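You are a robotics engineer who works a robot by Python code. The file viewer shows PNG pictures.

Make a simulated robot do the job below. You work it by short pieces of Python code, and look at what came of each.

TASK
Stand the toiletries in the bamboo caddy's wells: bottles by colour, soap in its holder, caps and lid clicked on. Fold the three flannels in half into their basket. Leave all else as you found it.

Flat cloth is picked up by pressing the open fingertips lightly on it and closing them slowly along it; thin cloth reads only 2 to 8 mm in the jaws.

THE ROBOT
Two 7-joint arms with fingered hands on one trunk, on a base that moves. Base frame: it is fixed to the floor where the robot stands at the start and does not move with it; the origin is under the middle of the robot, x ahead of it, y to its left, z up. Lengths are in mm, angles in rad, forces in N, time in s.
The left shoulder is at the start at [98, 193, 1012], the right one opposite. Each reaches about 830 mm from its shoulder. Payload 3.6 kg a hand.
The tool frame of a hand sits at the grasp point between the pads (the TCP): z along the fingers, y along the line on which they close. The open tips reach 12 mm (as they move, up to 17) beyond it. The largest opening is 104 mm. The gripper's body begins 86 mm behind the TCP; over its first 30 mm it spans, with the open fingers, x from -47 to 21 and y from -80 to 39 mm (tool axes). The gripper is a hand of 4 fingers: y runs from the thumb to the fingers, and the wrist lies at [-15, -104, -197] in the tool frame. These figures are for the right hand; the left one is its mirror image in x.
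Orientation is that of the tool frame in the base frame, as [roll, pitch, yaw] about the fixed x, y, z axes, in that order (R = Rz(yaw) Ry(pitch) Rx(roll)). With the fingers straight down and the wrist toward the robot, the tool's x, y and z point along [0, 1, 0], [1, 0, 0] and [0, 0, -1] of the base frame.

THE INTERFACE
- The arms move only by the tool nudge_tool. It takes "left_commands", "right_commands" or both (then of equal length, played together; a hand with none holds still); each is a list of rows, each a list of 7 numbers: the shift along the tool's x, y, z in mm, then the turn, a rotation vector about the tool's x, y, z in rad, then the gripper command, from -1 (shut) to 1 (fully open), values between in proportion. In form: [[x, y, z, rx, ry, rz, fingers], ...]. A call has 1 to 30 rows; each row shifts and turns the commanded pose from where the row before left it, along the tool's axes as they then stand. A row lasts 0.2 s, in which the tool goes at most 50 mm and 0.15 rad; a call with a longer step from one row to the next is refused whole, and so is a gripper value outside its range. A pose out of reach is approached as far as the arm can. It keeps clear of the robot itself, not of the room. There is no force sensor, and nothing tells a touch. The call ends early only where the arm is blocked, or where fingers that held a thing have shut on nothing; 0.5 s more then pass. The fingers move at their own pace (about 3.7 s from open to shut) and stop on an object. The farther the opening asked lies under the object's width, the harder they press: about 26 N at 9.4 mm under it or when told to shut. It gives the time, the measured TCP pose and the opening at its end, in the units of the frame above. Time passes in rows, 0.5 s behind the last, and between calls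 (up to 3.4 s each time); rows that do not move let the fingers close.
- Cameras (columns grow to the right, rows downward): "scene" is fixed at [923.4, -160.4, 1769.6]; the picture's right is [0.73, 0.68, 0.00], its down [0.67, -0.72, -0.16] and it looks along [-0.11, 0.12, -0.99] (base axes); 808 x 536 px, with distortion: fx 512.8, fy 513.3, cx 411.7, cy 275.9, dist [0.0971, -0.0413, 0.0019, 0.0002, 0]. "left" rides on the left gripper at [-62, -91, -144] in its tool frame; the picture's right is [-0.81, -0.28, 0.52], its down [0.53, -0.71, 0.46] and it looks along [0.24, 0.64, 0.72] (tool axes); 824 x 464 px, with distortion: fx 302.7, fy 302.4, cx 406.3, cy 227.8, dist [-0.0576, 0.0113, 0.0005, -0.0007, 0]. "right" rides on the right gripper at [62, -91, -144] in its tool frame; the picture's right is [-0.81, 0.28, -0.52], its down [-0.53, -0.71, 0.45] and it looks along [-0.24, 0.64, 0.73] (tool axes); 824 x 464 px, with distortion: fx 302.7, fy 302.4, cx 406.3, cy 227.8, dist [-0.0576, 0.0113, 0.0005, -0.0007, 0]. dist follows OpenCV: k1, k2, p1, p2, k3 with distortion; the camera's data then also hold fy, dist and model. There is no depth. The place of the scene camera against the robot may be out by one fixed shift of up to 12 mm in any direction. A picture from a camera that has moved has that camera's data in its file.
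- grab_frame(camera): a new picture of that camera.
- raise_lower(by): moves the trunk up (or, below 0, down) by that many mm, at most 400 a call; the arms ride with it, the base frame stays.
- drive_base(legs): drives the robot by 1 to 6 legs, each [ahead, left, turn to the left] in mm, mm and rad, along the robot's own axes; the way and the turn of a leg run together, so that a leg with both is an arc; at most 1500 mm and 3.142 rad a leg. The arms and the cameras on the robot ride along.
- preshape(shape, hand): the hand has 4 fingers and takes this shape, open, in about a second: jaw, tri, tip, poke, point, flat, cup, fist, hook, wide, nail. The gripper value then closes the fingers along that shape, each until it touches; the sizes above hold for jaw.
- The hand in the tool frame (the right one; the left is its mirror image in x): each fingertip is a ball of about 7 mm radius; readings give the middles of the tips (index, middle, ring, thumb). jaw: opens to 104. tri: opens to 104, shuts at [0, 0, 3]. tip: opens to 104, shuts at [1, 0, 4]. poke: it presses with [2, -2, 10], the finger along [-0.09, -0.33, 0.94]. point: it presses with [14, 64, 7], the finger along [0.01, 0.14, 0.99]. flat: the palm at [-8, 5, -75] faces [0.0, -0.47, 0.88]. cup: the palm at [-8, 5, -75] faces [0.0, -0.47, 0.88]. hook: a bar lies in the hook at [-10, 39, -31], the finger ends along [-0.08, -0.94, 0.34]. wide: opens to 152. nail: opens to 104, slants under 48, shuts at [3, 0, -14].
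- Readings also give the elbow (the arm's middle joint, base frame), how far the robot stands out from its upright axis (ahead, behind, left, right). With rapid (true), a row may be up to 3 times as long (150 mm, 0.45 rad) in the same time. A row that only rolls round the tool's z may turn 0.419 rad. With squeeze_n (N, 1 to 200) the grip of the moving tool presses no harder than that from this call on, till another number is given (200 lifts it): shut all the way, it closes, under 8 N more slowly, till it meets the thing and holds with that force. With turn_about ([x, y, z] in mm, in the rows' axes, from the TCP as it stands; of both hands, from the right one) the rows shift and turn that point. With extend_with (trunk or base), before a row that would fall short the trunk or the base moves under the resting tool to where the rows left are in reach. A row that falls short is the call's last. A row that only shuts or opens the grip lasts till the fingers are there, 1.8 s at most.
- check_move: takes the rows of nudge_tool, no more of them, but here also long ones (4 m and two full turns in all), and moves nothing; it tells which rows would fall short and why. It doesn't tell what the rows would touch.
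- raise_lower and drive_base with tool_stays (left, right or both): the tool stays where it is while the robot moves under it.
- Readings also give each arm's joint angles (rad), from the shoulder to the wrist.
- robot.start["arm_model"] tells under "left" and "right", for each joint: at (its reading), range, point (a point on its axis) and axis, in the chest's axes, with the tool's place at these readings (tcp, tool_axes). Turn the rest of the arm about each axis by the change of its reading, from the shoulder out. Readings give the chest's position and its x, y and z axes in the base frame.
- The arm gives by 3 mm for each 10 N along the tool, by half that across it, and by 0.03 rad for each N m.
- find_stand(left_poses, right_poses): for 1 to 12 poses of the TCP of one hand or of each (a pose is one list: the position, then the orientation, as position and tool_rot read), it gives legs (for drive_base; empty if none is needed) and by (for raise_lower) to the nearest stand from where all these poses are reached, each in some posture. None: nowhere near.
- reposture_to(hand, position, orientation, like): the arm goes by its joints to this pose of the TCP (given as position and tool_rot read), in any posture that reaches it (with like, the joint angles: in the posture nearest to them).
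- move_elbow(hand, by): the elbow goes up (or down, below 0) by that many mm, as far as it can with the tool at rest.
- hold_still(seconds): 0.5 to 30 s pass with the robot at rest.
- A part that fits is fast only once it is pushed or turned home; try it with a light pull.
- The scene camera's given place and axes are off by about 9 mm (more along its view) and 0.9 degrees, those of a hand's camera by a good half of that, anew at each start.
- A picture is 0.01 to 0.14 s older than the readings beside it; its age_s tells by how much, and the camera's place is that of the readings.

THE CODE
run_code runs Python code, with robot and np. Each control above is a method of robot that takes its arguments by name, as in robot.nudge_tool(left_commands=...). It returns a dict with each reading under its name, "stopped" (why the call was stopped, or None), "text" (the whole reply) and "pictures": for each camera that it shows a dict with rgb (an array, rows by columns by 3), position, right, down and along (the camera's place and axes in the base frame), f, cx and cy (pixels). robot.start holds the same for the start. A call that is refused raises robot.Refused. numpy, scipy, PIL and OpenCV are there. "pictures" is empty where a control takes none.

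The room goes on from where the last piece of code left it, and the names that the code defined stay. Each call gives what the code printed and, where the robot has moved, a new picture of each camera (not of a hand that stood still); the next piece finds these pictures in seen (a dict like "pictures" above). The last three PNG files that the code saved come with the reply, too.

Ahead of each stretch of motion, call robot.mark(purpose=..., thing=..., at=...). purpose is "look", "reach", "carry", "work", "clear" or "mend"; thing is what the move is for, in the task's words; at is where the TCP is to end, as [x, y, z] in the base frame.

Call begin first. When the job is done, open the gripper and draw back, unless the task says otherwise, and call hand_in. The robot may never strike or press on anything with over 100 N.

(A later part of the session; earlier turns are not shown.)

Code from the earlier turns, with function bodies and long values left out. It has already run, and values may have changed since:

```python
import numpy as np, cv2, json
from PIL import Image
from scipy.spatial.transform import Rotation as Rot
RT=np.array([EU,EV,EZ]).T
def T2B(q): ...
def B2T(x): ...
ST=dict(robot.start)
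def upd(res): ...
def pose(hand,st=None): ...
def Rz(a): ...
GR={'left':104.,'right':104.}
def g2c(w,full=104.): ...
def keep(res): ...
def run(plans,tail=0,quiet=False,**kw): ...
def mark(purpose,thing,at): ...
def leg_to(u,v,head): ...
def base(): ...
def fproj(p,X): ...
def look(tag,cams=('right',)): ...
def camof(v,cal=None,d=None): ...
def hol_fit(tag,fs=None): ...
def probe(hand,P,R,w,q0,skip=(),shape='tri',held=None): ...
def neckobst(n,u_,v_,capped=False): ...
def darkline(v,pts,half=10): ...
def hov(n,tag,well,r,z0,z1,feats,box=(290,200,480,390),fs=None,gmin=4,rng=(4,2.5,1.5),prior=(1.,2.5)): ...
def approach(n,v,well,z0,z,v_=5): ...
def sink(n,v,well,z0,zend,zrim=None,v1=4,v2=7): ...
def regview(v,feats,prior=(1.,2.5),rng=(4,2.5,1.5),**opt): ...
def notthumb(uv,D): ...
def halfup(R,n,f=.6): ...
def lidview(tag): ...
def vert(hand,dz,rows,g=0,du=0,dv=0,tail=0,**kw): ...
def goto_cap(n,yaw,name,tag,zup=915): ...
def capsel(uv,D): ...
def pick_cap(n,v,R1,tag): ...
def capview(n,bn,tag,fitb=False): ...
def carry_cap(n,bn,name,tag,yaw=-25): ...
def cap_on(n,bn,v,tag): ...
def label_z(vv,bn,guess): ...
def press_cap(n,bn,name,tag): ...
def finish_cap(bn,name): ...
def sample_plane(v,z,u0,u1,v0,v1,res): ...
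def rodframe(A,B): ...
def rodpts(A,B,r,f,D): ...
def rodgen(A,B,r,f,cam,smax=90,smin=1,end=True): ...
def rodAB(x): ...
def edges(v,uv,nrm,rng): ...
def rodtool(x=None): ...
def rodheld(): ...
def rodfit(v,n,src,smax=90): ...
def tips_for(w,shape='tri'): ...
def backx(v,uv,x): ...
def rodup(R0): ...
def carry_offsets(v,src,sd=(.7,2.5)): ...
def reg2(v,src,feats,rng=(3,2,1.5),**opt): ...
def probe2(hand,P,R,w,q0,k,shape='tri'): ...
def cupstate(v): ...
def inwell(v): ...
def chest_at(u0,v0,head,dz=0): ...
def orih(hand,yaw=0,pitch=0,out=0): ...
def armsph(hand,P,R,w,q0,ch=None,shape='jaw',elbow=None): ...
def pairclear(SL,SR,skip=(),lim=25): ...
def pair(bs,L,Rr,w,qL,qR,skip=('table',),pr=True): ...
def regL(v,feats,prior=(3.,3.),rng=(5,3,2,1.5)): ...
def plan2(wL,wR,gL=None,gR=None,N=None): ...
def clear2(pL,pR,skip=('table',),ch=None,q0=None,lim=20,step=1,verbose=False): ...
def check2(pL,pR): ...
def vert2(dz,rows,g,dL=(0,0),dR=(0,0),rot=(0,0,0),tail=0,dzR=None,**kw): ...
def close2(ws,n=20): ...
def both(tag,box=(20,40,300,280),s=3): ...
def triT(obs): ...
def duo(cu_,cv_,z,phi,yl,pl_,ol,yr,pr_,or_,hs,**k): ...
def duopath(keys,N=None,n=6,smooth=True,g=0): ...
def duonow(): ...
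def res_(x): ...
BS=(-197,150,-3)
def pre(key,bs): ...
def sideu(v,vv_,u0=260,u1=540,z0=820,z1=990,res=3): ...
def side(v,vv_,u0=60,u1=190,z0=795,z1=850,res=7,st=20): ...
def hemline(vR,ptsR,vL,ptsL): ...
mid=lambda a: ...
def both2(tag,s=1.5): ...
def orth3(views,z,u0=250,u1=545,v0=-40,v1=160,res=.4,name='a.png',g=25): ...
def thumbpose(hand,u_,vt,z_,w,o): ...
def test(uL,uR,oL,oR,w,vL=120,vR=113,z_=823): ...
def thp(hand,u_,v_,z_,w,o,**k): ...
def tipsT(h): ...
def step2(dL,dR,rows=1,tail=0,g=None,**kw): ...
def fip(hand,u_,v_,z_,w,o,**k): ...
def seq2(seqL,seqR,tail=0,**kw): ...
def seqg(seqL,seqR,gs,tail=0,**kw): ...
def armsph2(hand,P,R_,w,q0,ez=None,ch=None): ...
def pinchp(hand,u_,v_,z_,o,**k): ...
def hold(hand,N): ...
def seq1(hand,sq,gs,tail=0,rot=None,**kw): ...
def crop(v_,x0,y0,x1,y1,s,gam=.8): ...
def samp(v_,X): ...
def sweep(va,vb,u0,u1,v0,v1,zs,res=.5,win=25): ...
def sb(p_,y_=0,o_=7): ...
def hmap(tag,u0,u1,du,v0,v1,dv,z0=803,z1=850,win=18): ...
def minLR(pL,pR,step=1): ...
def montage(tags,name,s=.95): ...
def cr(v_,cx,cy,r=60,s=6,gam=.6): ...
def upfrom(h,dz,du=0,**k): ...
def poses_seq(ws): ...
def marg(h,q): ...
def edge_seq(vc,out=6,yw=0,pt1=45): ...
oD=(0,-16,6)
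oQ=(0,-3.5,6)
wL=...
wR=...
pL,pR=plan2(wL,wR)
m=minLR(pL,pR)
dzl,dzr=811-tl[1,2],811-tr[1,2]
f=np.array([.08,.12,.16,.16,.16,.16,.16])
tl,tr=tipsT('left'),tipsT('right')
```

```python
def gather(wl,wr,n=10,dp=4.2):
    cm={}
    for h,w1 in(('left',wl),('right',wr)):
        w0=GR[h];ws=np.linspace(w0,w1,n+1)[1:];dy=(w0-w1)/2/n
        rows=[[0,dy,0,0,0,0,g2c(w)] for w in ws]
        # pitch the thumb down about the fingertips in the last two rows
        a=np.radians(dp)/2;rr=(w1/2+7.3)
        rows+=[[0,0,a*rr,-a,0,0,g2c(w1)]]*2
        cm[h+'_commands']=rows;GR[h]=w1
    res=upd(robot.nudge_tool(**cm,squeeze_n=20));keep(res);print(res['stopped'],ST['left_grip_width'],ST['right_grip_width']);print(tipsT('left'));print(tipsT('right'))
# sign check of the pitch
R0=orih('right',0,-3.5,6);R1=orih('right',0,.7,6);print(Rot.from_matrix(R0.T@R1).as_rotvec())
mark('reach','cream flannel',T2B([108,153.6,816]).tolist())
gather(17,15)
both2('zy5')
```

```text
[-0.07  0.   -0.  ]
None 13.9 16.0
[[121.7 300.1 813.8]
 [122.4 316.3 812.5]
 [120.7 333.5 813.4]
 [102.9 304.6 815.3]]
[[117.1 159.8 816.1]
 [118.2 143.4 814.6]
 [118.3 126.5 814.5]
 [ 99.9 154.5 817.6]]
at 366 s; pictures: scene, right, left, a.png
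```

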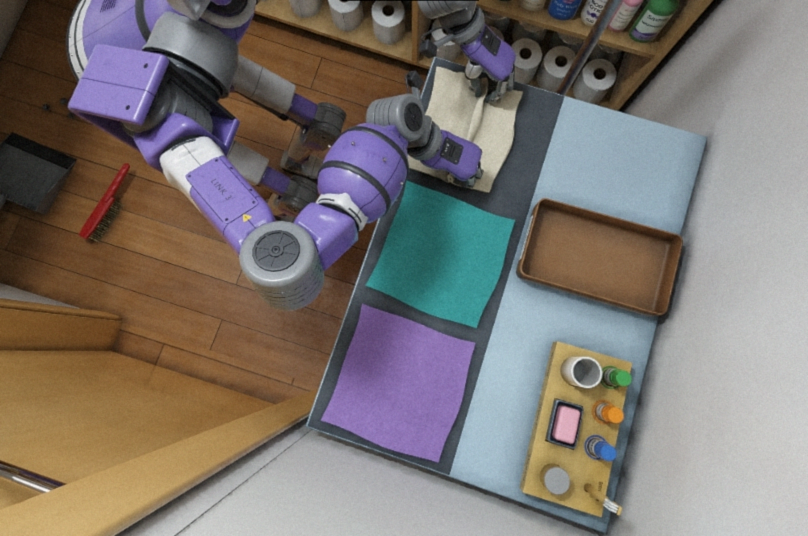

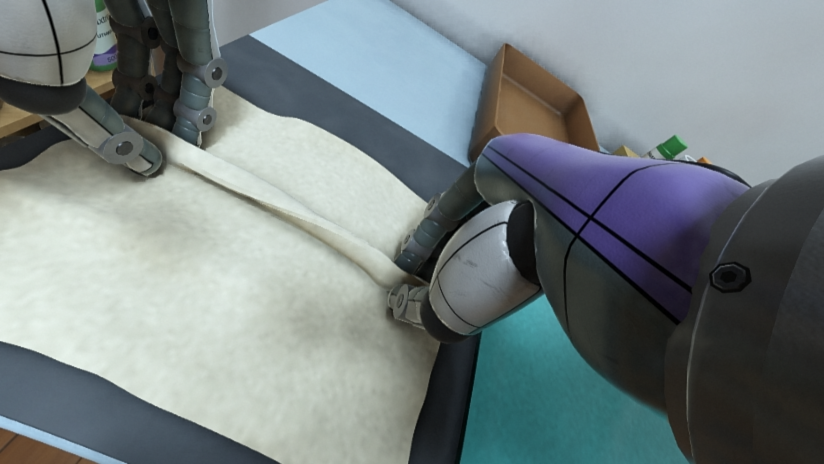

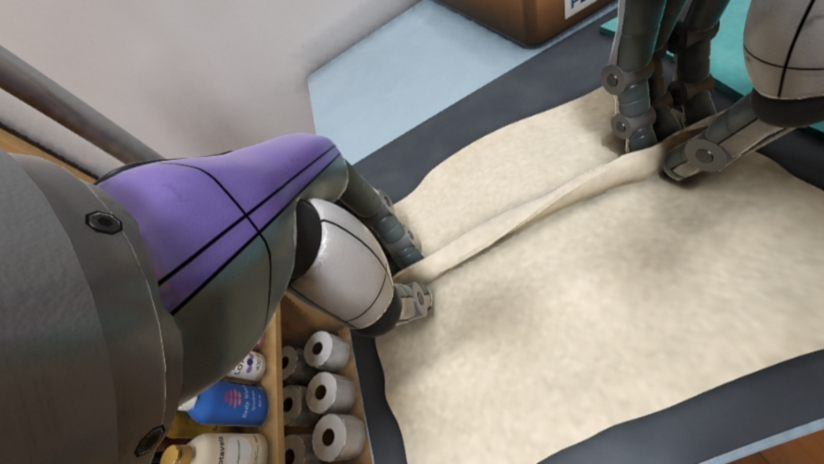

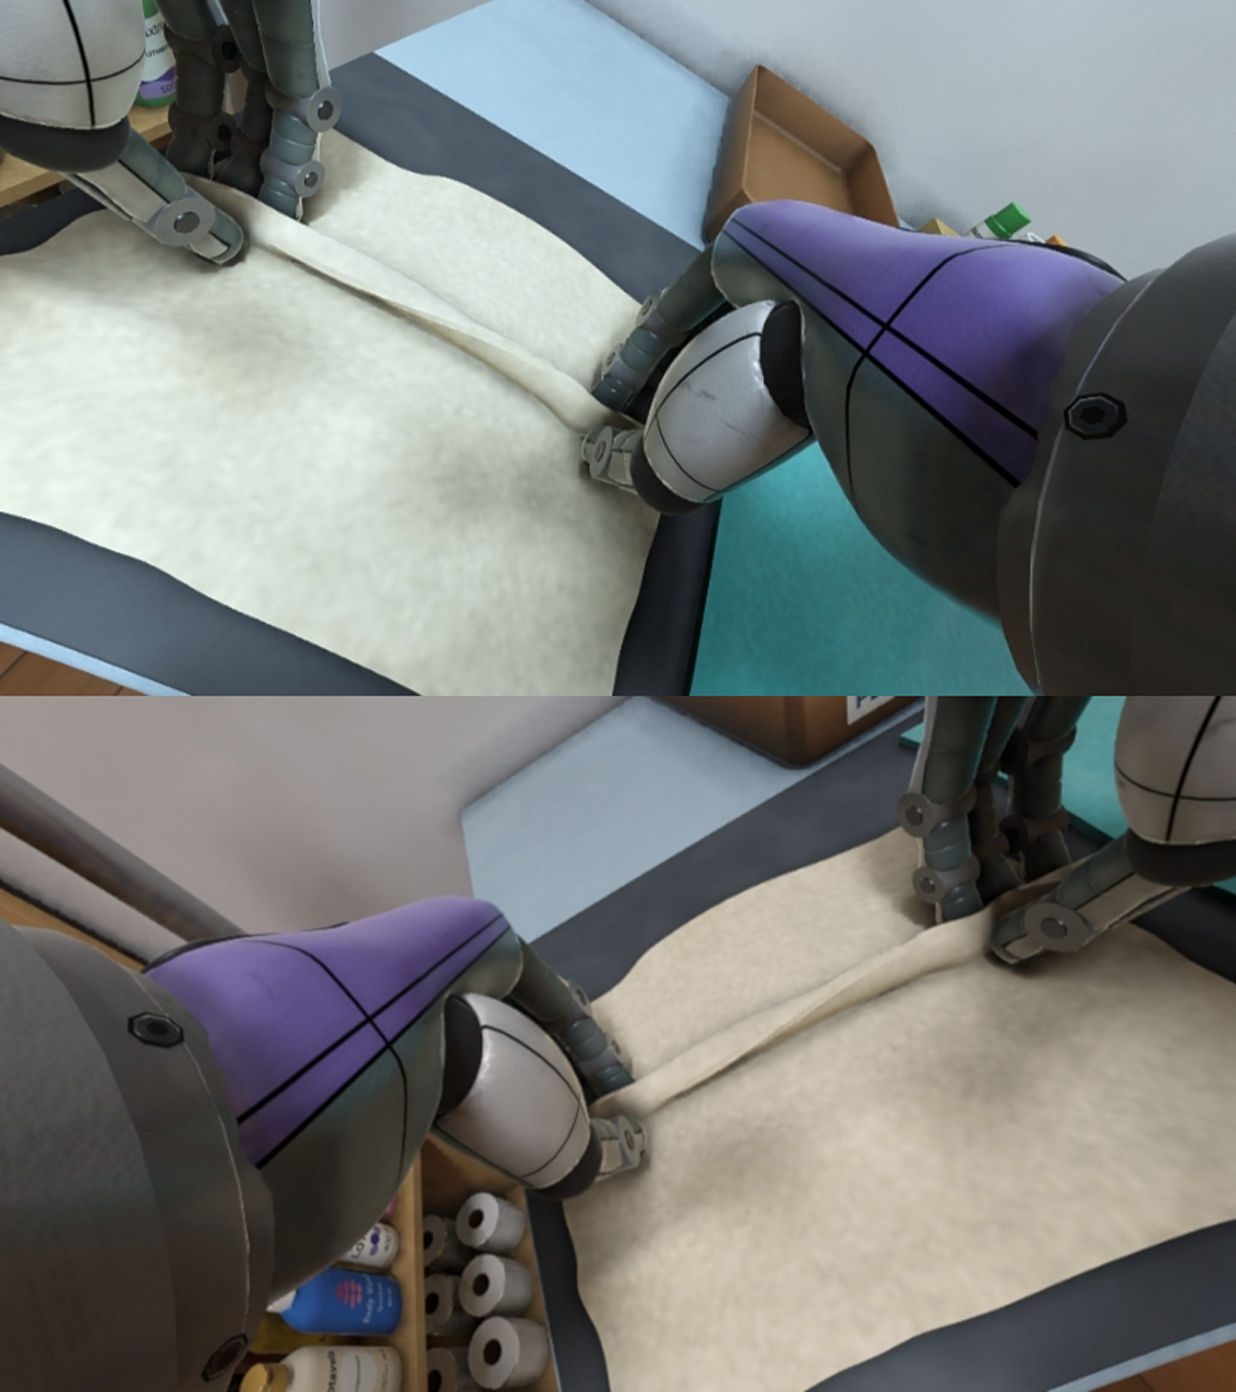

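```python
a1=crop('R_zy5',60,80,300,240,6,.6);a2=crop('L_zy5',540,70,780,230,6,.6)
Image.fromarray(np.concatenate([a1,a2],0)).save('a.png')
orth3(['L_zy5','R_zy5','S_zy5'],806,-20,270,100,380,.5,'b.png')
for h in('left','right'): print(B2T(pose(h)[0]).round(1),ST[h+'_fingertips'])
```

```text
[109.8 305.9 816.3] [[-5.4, 11.9, 3.2], [10.8, 12.6, 2.7], [27.8, 10.9, -0.1], [-1.2, -6.9, 1.1]]
[106.8 153.7 817.3] [[5.9, 10.3, 1.9], [-10.6, 11.4, 1.7], [-27.4, 11.5, 0.0], [0.8, -6.9, -0.3]]
at 366 s; pictures: a.png, b.png
```

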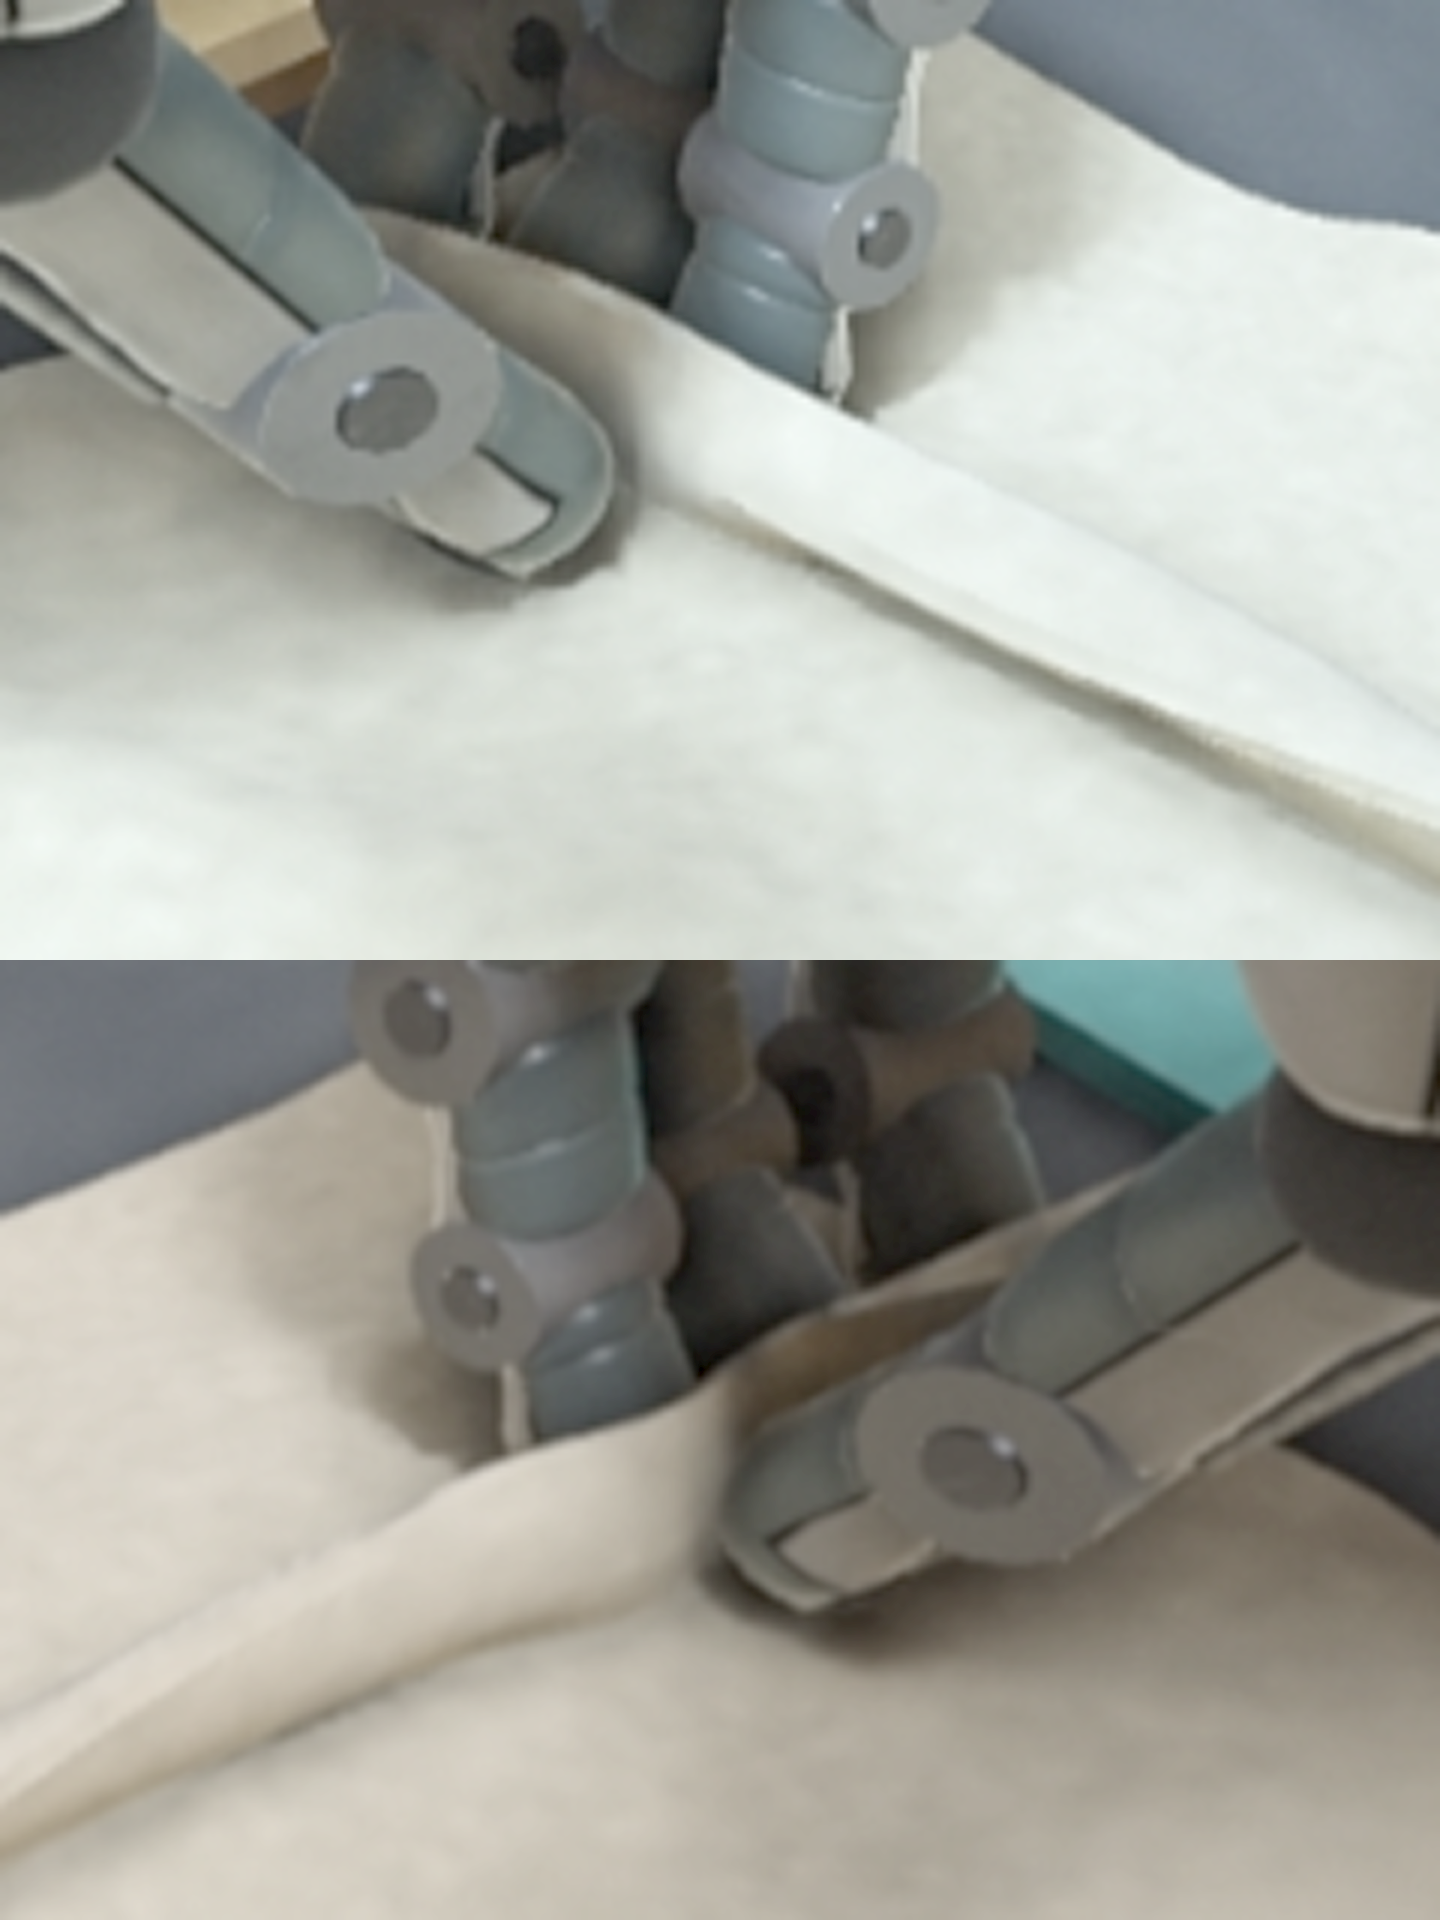

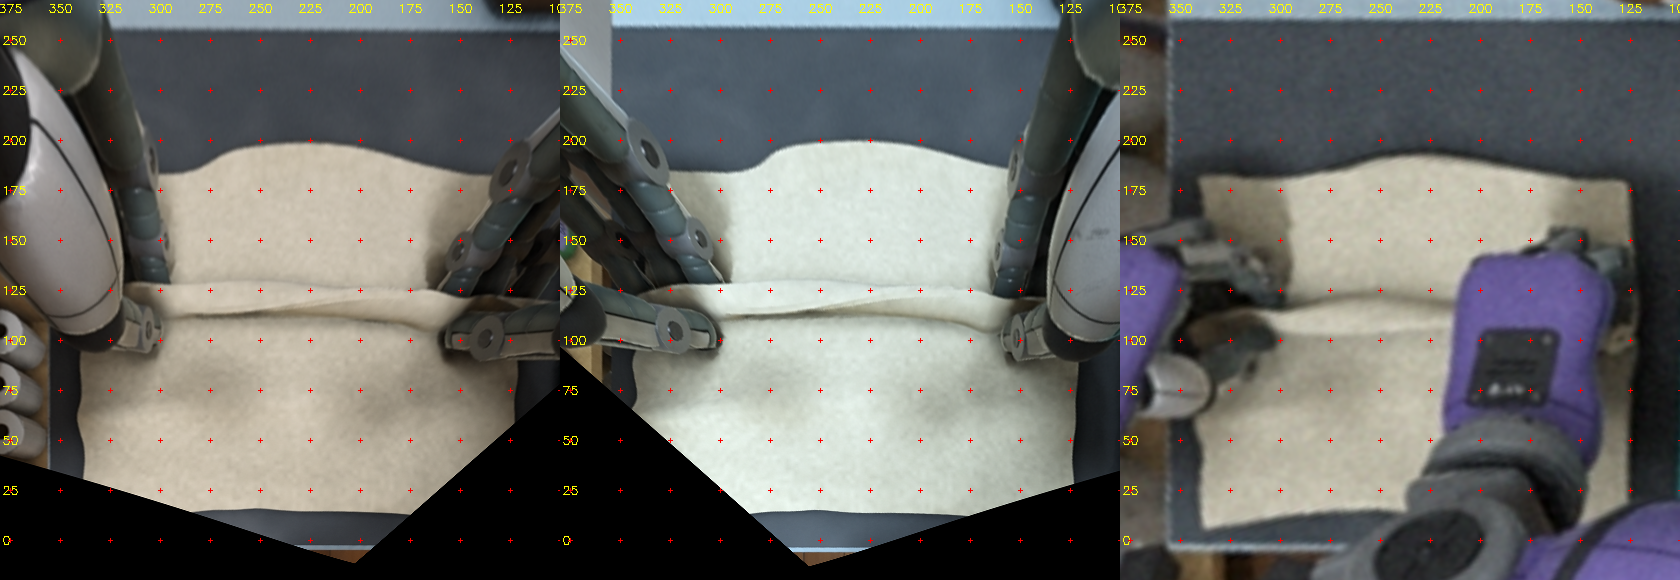

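```python
mark('carry','cream flannel',T2B([108,153.6,850]).tolist())
seqg([(0,0,-.5),(0,0,0),(0,0,0)],[(0,0,-1.5),(0,0,0),(0,0,0)],[10,5,0],squeeze_n=20)
print(ST['left_fingertips'],ST['right_fingertips'])
seqg([(0,0,4),(0,0,6),(0,0,8),(0,0,8),(0,0,8)],[(0,0,5),(0,0,6),(0,0,8),(0,0,8),(0,0,8)],[0]*5)
print(ST['left_fingertips'],ST['right_fingertips'])
both2('zy6')
```

```text
left asked [ 0.   0.  -0.5] went [ 0.  -0.2  0.1] tips [[118.7, 315.5, 812.1], [103.7, 304.4, 815.3]] w 6.1 None
right asked [ 0.   0.  -1.5] went [ 0.2  0.4 -1.1] tips [[116.2, 143.6, 813.4], [99.7, 154.5, 814.5]] w 7.1 None
[[-6.0, 10.1, 3.8], [10.3, 8.9, 3.2], [29.0, 5.8, 0.9], [-1.1, -6.1, 1.2]] [[5.3, 9.1, 3.0], [-10.8, 9.2, 1.8], [-28.5, 5.9, -0.2], [0.2, -7.3, 1.6]]
left asked [ 0  0 34] went [-0.7  0.4 33.1] tips [[117.2, 315.4, 845.5], [103.0, 304.9, 848.4]] w 5.8 None
right asked [ 0  0 35] went [-0.5 -0.9 34.6] tips [[114.1, 142.6, 846.8], [100.0, 153.3, 848.2]] w 3.1 None
[[-6.0, 10.1, 3.8], [9.7, 8.0, 3.1], [27.9, 5.6, 0.9], [-1.1, -6.1, 1.2]] [[7.7, 8.1, 3.3], [-11.0, 7.6, 2.9], [-28.0, 2.8, 0.3], [-0.2, -6.5, 2.5]]
at 369 s; pictures: scene, right, left, a.png
```

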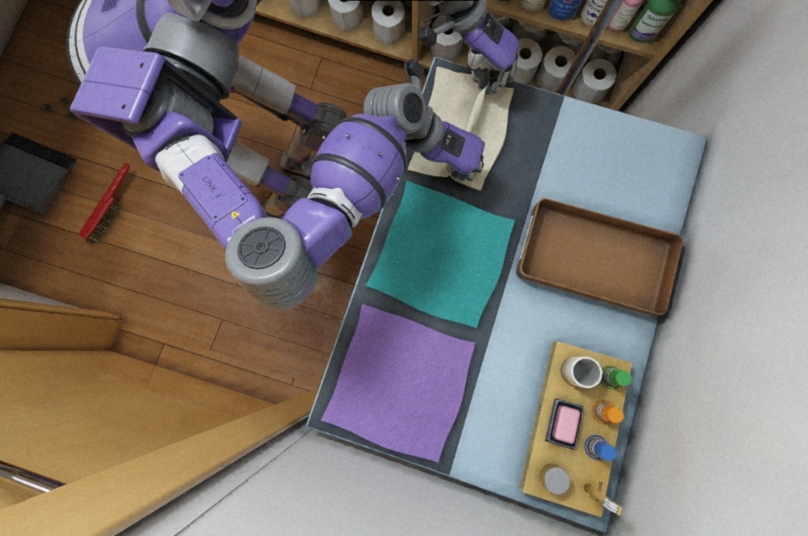

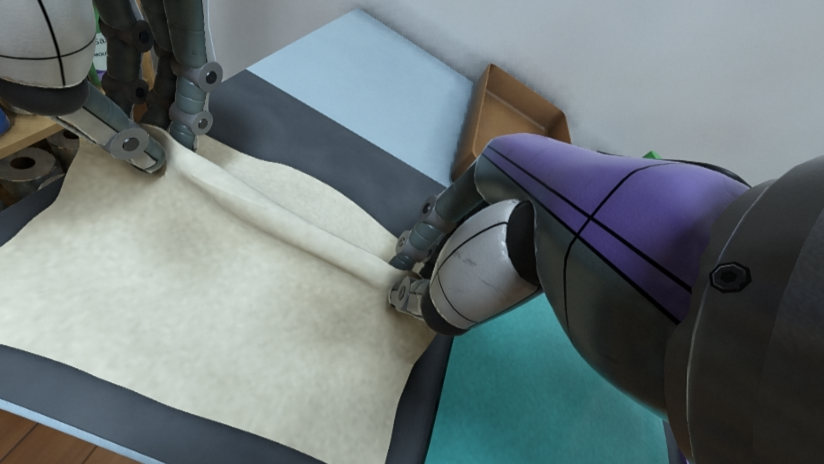

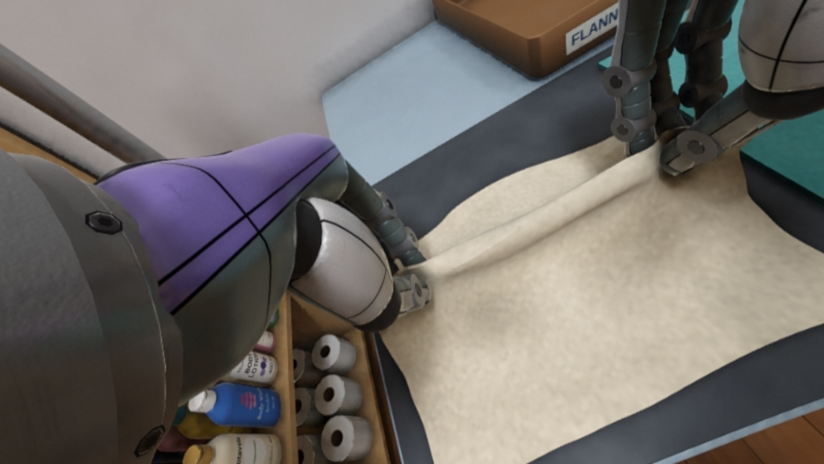

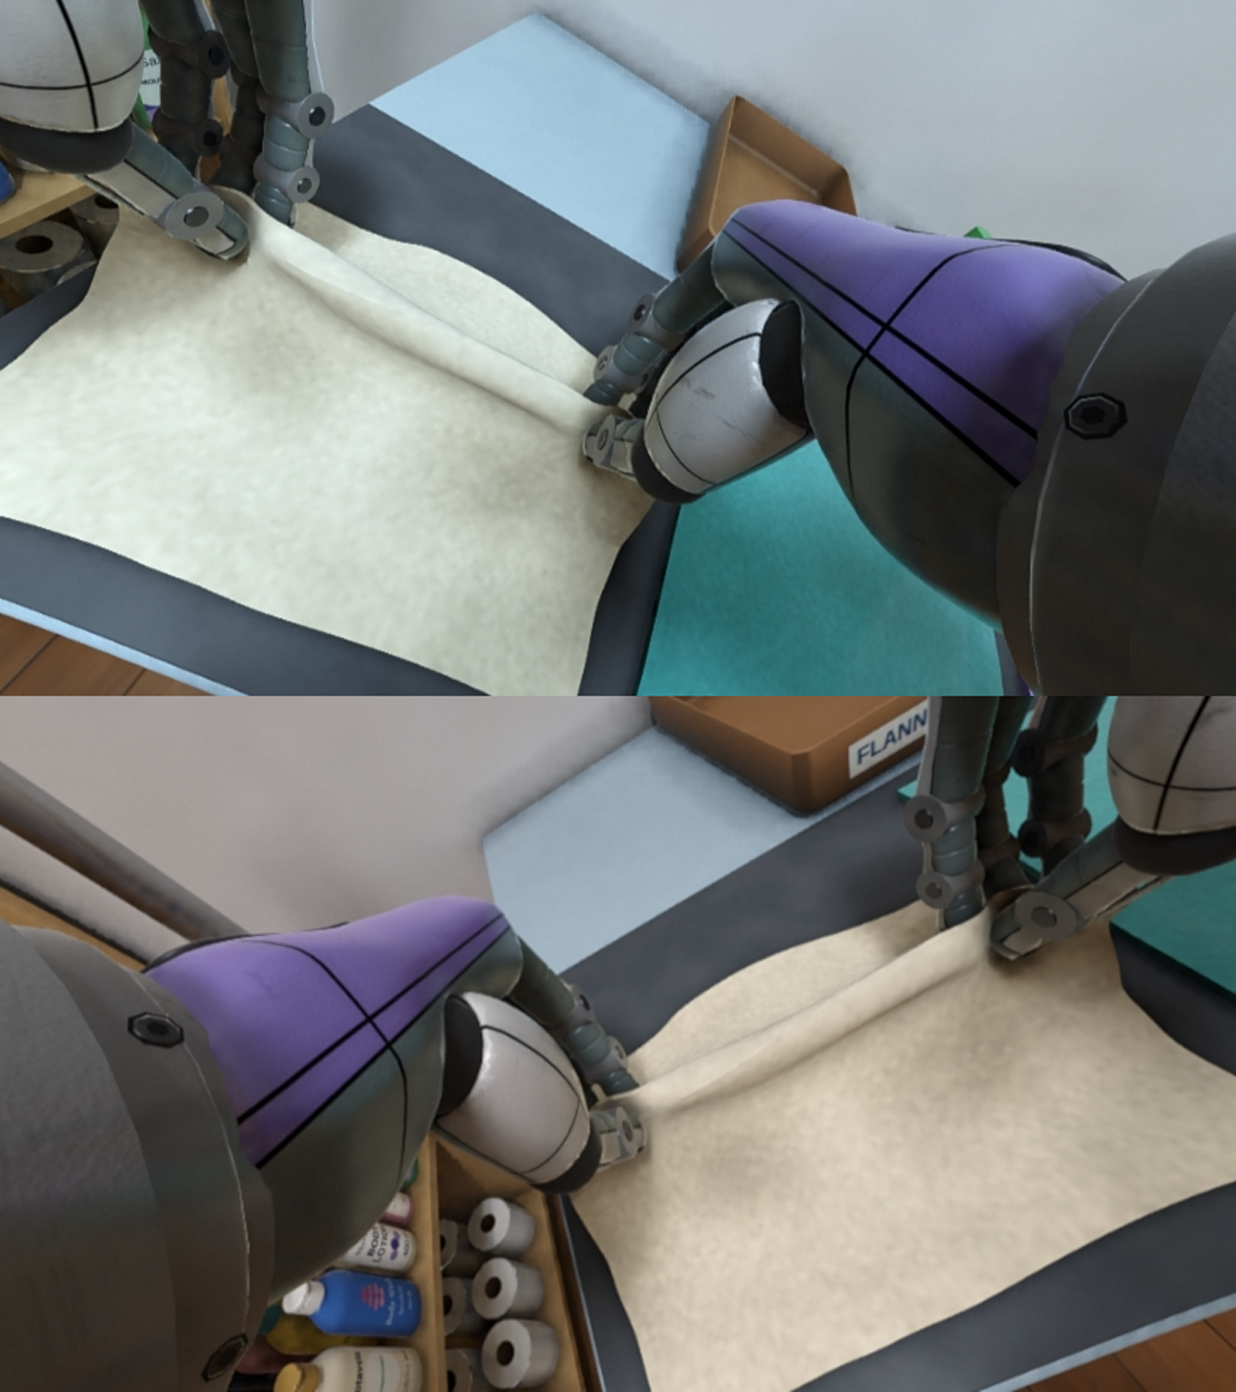

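```python
mark('carry','cream flannel',T2B([108,153.6,945]).tolist())
sq=[(0,0,d) for d in (6,12,16,18,18,16,9)]
seqg(sq,sq,[0]*7)
print(ST['left_fingertips'],ST['right_fingertips']);print(duonow())
both2('zy7')
```

```text
left asked [ 0  0 95] went [ 0.2 -0.5 95.2] tips [[117.4, 314.8, 940.6], [103.2, 304.3, 943.6]] w 5.8 None
right asked [ 0  0 95] went [ 0.6  0.5 94.5] tips [[113.5, 143.0, 941.6], [102.0, 153.0, 942.9]] w 0.3 None
[[-6.0, 10.1, 3.8], [9.7, 8.0, 3.1], [27.9, 5.6, 0.9], [-1.1, -6.1, 1.2]] [[6.7, 7.5, 4.4], [-11.1, 6.5, 2.6], [-27.8, 1.1, 0.5], [-1.0, -5.0, 2.3]]
(array([111.69, 229.64, 942.05]), np.float64(-0.8676481546394278), np.float64(75.58405371115204))
at 372 s; pictures: scene, right, left, a.png
```

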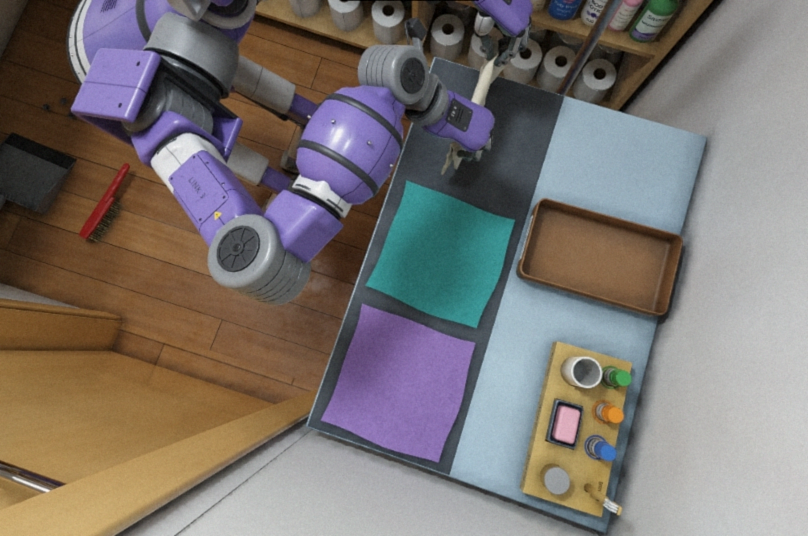

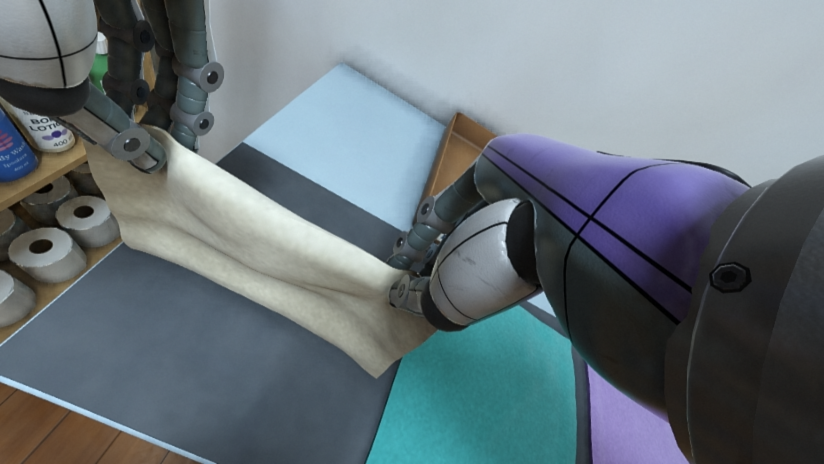

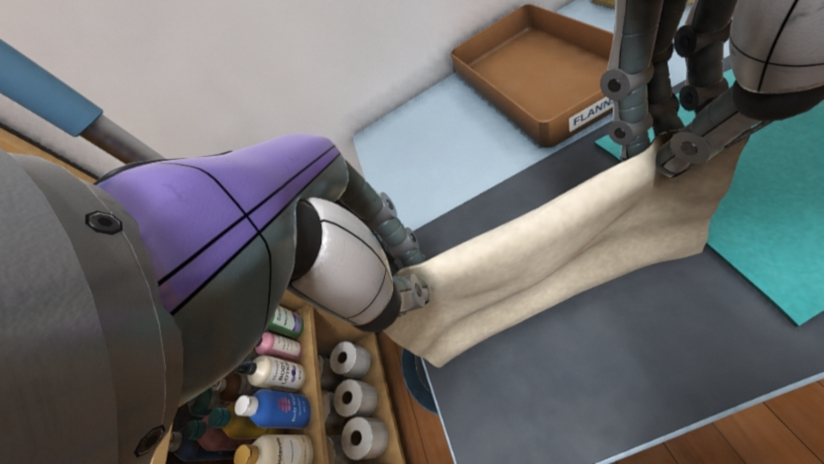

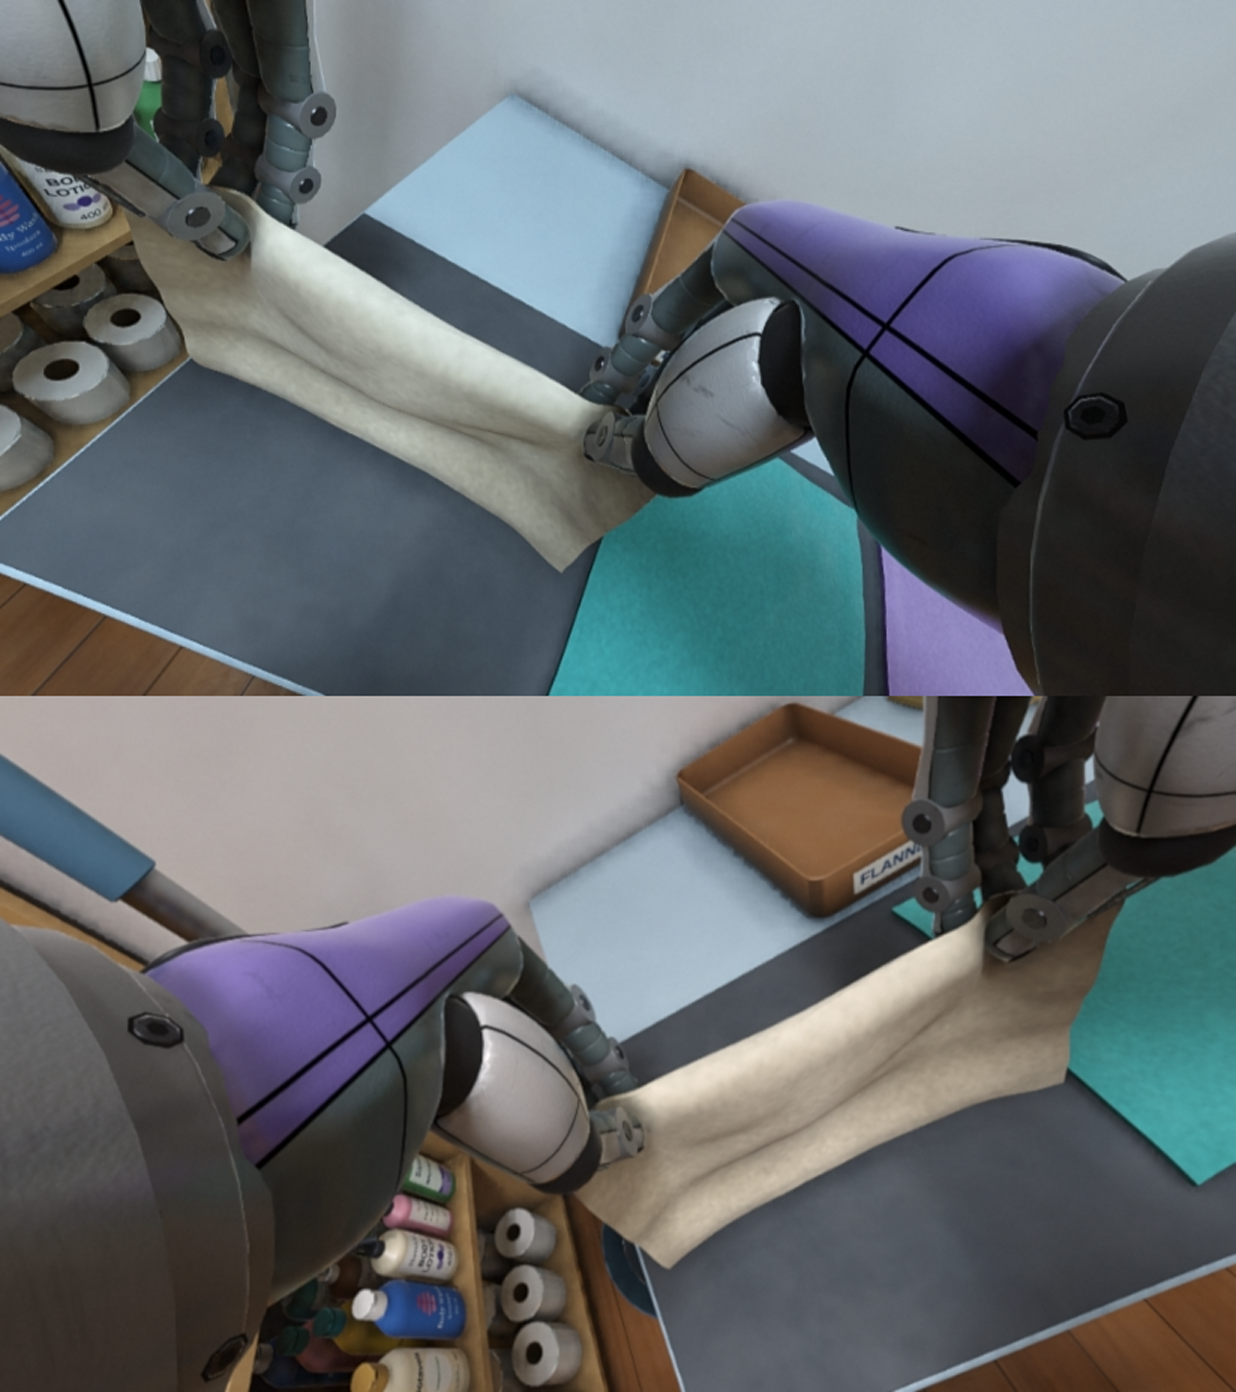

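```python
print(triT([('R_zy7',(130,247)),('L_zy7',(440,367))]));print(triT([('R_zy7',(377,378)),('L_zy7',(704,252))]))
a1=crop('R_zy7',60,100,260,280,4,.6);a2=crop('L_zy7',590,100,790,280,4,.6)
px=fproj(camof('S_zy7'),T2B(np.array([[110,230,900.]])))[0];x,y=int(px[0]),int(px[1])
a3=crop('S_zy7',x-50,y-70,x+50,y+74,5,.7)
Image.fromarray(np.concatenate([a1,a2,a3],1)).save('a.png')
c0,ph0,hs0=duonow();print(c0,ph0,hs0,BS,base())
kE=pre((401,-11,958,-88,-85,22,-3,-85,2,10,75),BS);print(np.round(kE,1))
k0=(*c0,ph0,0,.7,6,0,.7,6,hs0)
def mid(a,b,f,**ch):
    k=list(np.array(a,float)*(1-f)+np.array(b,float)*f)
    for i,v_ in ch.items(): k[int(i[1:])]=v_
    return k
kE2=pre((401,-11,958,-88,-84,15,0,-84,-6,10,75),BS)
for keys in ([k0,mid(k0,kE2,.3,i5=10,i8=-6,i6=6,i9=10),mid(k0,kE2,.65,i5=15,i8=-8,i6=4,i9=10),kE2],):
    pL,pR=duopath(keys,N=18);qq=clear2(pL,pR,verbose=False,step=1)
```

```text
(array([ 93.6, 338.2, 825.1]), [array([ 0.2, -0.3]), array([0.1, 0.3])])
(array([ 82.8, 120. , 834.1]), [array([-0.2,  0.4]), array([-0.3, -0.4])])
[111.69 229.64 942.05] -0.8676481546394278 75.58405371115204 (-197, 150, -3) (array([-414.7,  197.8]), np.float64(-0.47))
[189.8  63.4 958.  -85.5 -82.5  22.   -3.  -82.5   2.   10.   75. ]
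largest step 19.2 0.096
rows 18 clear {'LR': (11.2, 0)} ikerr [3.7 0. ] 
  qL [ 2.38 -0.18 -1.2   0.19  2.05 -1.3  -1.06] [ -21.  306. 1070.] qR [ 2.76  0.52 -1.77  1.79 -1.52  1.95 -0.53] [ -73. -126. 1154.]
at 372 s; pictures: none, as the robot has not moved
```

```python
kE2=pre((401,-15,972,-88,-85,23,-3,-85,0,10,75.3),BS)
keys=[k0,mid(k0,kE2,.3,i5=10,i8=-6,i6=6,i9=10),mid(k0,kE2,.65,i5=17,i8=-8,i6=3,i9=10),kE2]
pL,pR=duopath(keys,N=18);qq=clear2(pL,pR);m=minLR(pL,pR);print(m)
# the drive, checked by moving the chest
b0,h0=base()
for f in (.33,.66,1):
    bs=np.r_[b0,h0]*(1-f)+np.array(BS)*f
    b1=np.r_[b0,h0];dh=bs[2]-h0;k=list(kE2);xy=bs[:2]+Rz(np.radians(dh))[:2,:2]@(np.array(k[:2])-b0);k[0],k[1]=xy
    for i in(3,4,7):k[i]+=dh
    a,b_=[poses_seq([w]*2) for w in duo(*k)];clear2(a,b_,ch=chest_at(*bs),q0=qq)
```

```text
largest step 19.4 0.104
rows 18 clear {'LR': (11.2, 0)} ikerr [0. 0.] 
  qL [ 2.3  -0.02 -1.15  0.52  2.06 -1.17 -1.01] [  -8.  357. 1047.] qR [ 2.81  0.46 -1.81  1.76 -1.52  2.01 -0.52] [ -73. -108. 1168.]
12.1
rows 1 clear {'LR': (42.8, 0)} ikerr [0. 0.] 
  qL [ 2.3  -0.02 -1.15  0.52  2.06 -1.17 -1.01] [  66.  335. 1047.] qR [ 2.81  0.46 -1.81  1.76 -1.52  2.01 -0.52] [  -5. -128. 1168.]
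rows 1 clear {'LR': (42.8, 0)} ikerr [0. 0.] 
  qL [ 2.3  -0.02 -1.15  0.52  2.06 -1.17 -1.01] [ 140.  313. 1047.] qR [ 2.81  0.46 -1.81  1.76 -1.52  2.01 -0.52] [  62. -149. 1168.]
rows 1 clear {'LR': (42.8, 0)} ikerr [0. 0.] 
  qL [ 2.3  -0.02 -1.15  0.52  2.06 -1.17 -1.01] [ 216.  291. 1047.] qR [ 2.81  0.46 -1.81  1.76 -1.52  2.01 -0.52] [ 131. -170. 1168.]
at 372 s; pictures: none, as the robot has not moved
```

```python
mark('carry','cream flannel',T2B([325,-10,972]).tolist())
run({'left':pL,'right':pR},tail=0)
print(duonow())
if ST['stopped'] is None:
    res=upd(robot.drive_base(legs=[leg_to(*BS)]));keep(res);print(res['stopped'],base(),duonow())
both2('zy8')
```

```text
left rows 18 err [ 0.27  0.24 -0.99] [0.35 0.36 0.04]
right rows 18 err [ 0.23 -0.43  0.45] [-0.3  -0.12 -0.09]
t 376.2 stopped: None
left T [264.7  69.9 972.4] w 4.4 elbowT [  -8.  354. 1049.] q [2.297, -0.03, -1.148, 0.499, 2.056, -1.178, -1.019]
   tips [[-8.0, 9.8, 4.0], [10.3, 7.0, 2.9], [28.1, 3.7, 1.5], [-4.1, -5.3, 1.0]]
right T [114.2  56.4 975.4] w 0.2 elbowT [ -71. -108. 1166.] q [2.794, 0.457, -1.801, 1.756, -1.527, 2.019, -0.52]
   tips [[9.2, 6.4, 4.3], [-11.2, 8.6, 3.8], [-27.8, 1.1, 0.5], [-2.5, -4.8, 1.9]]
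   TEXT ["left joints allow a turn about the tool's z of: [0.0, -0.873]", "right joints allow a turn about the tool's z of: [3.84, -2.269]"]
(array([190.25,  59.26, 971.72]), np.float64(-85.20975814905276), np.float64(75.34392903300763))
None (array([-201.5,  151.8]), np.float64(-3.16)) (array([399.12, -15.67, 971.42]), np.float64(-87.8592971784393), np.float64(75.37909803243024))
at 379 s; pictures: scene, right, left, a.png
```

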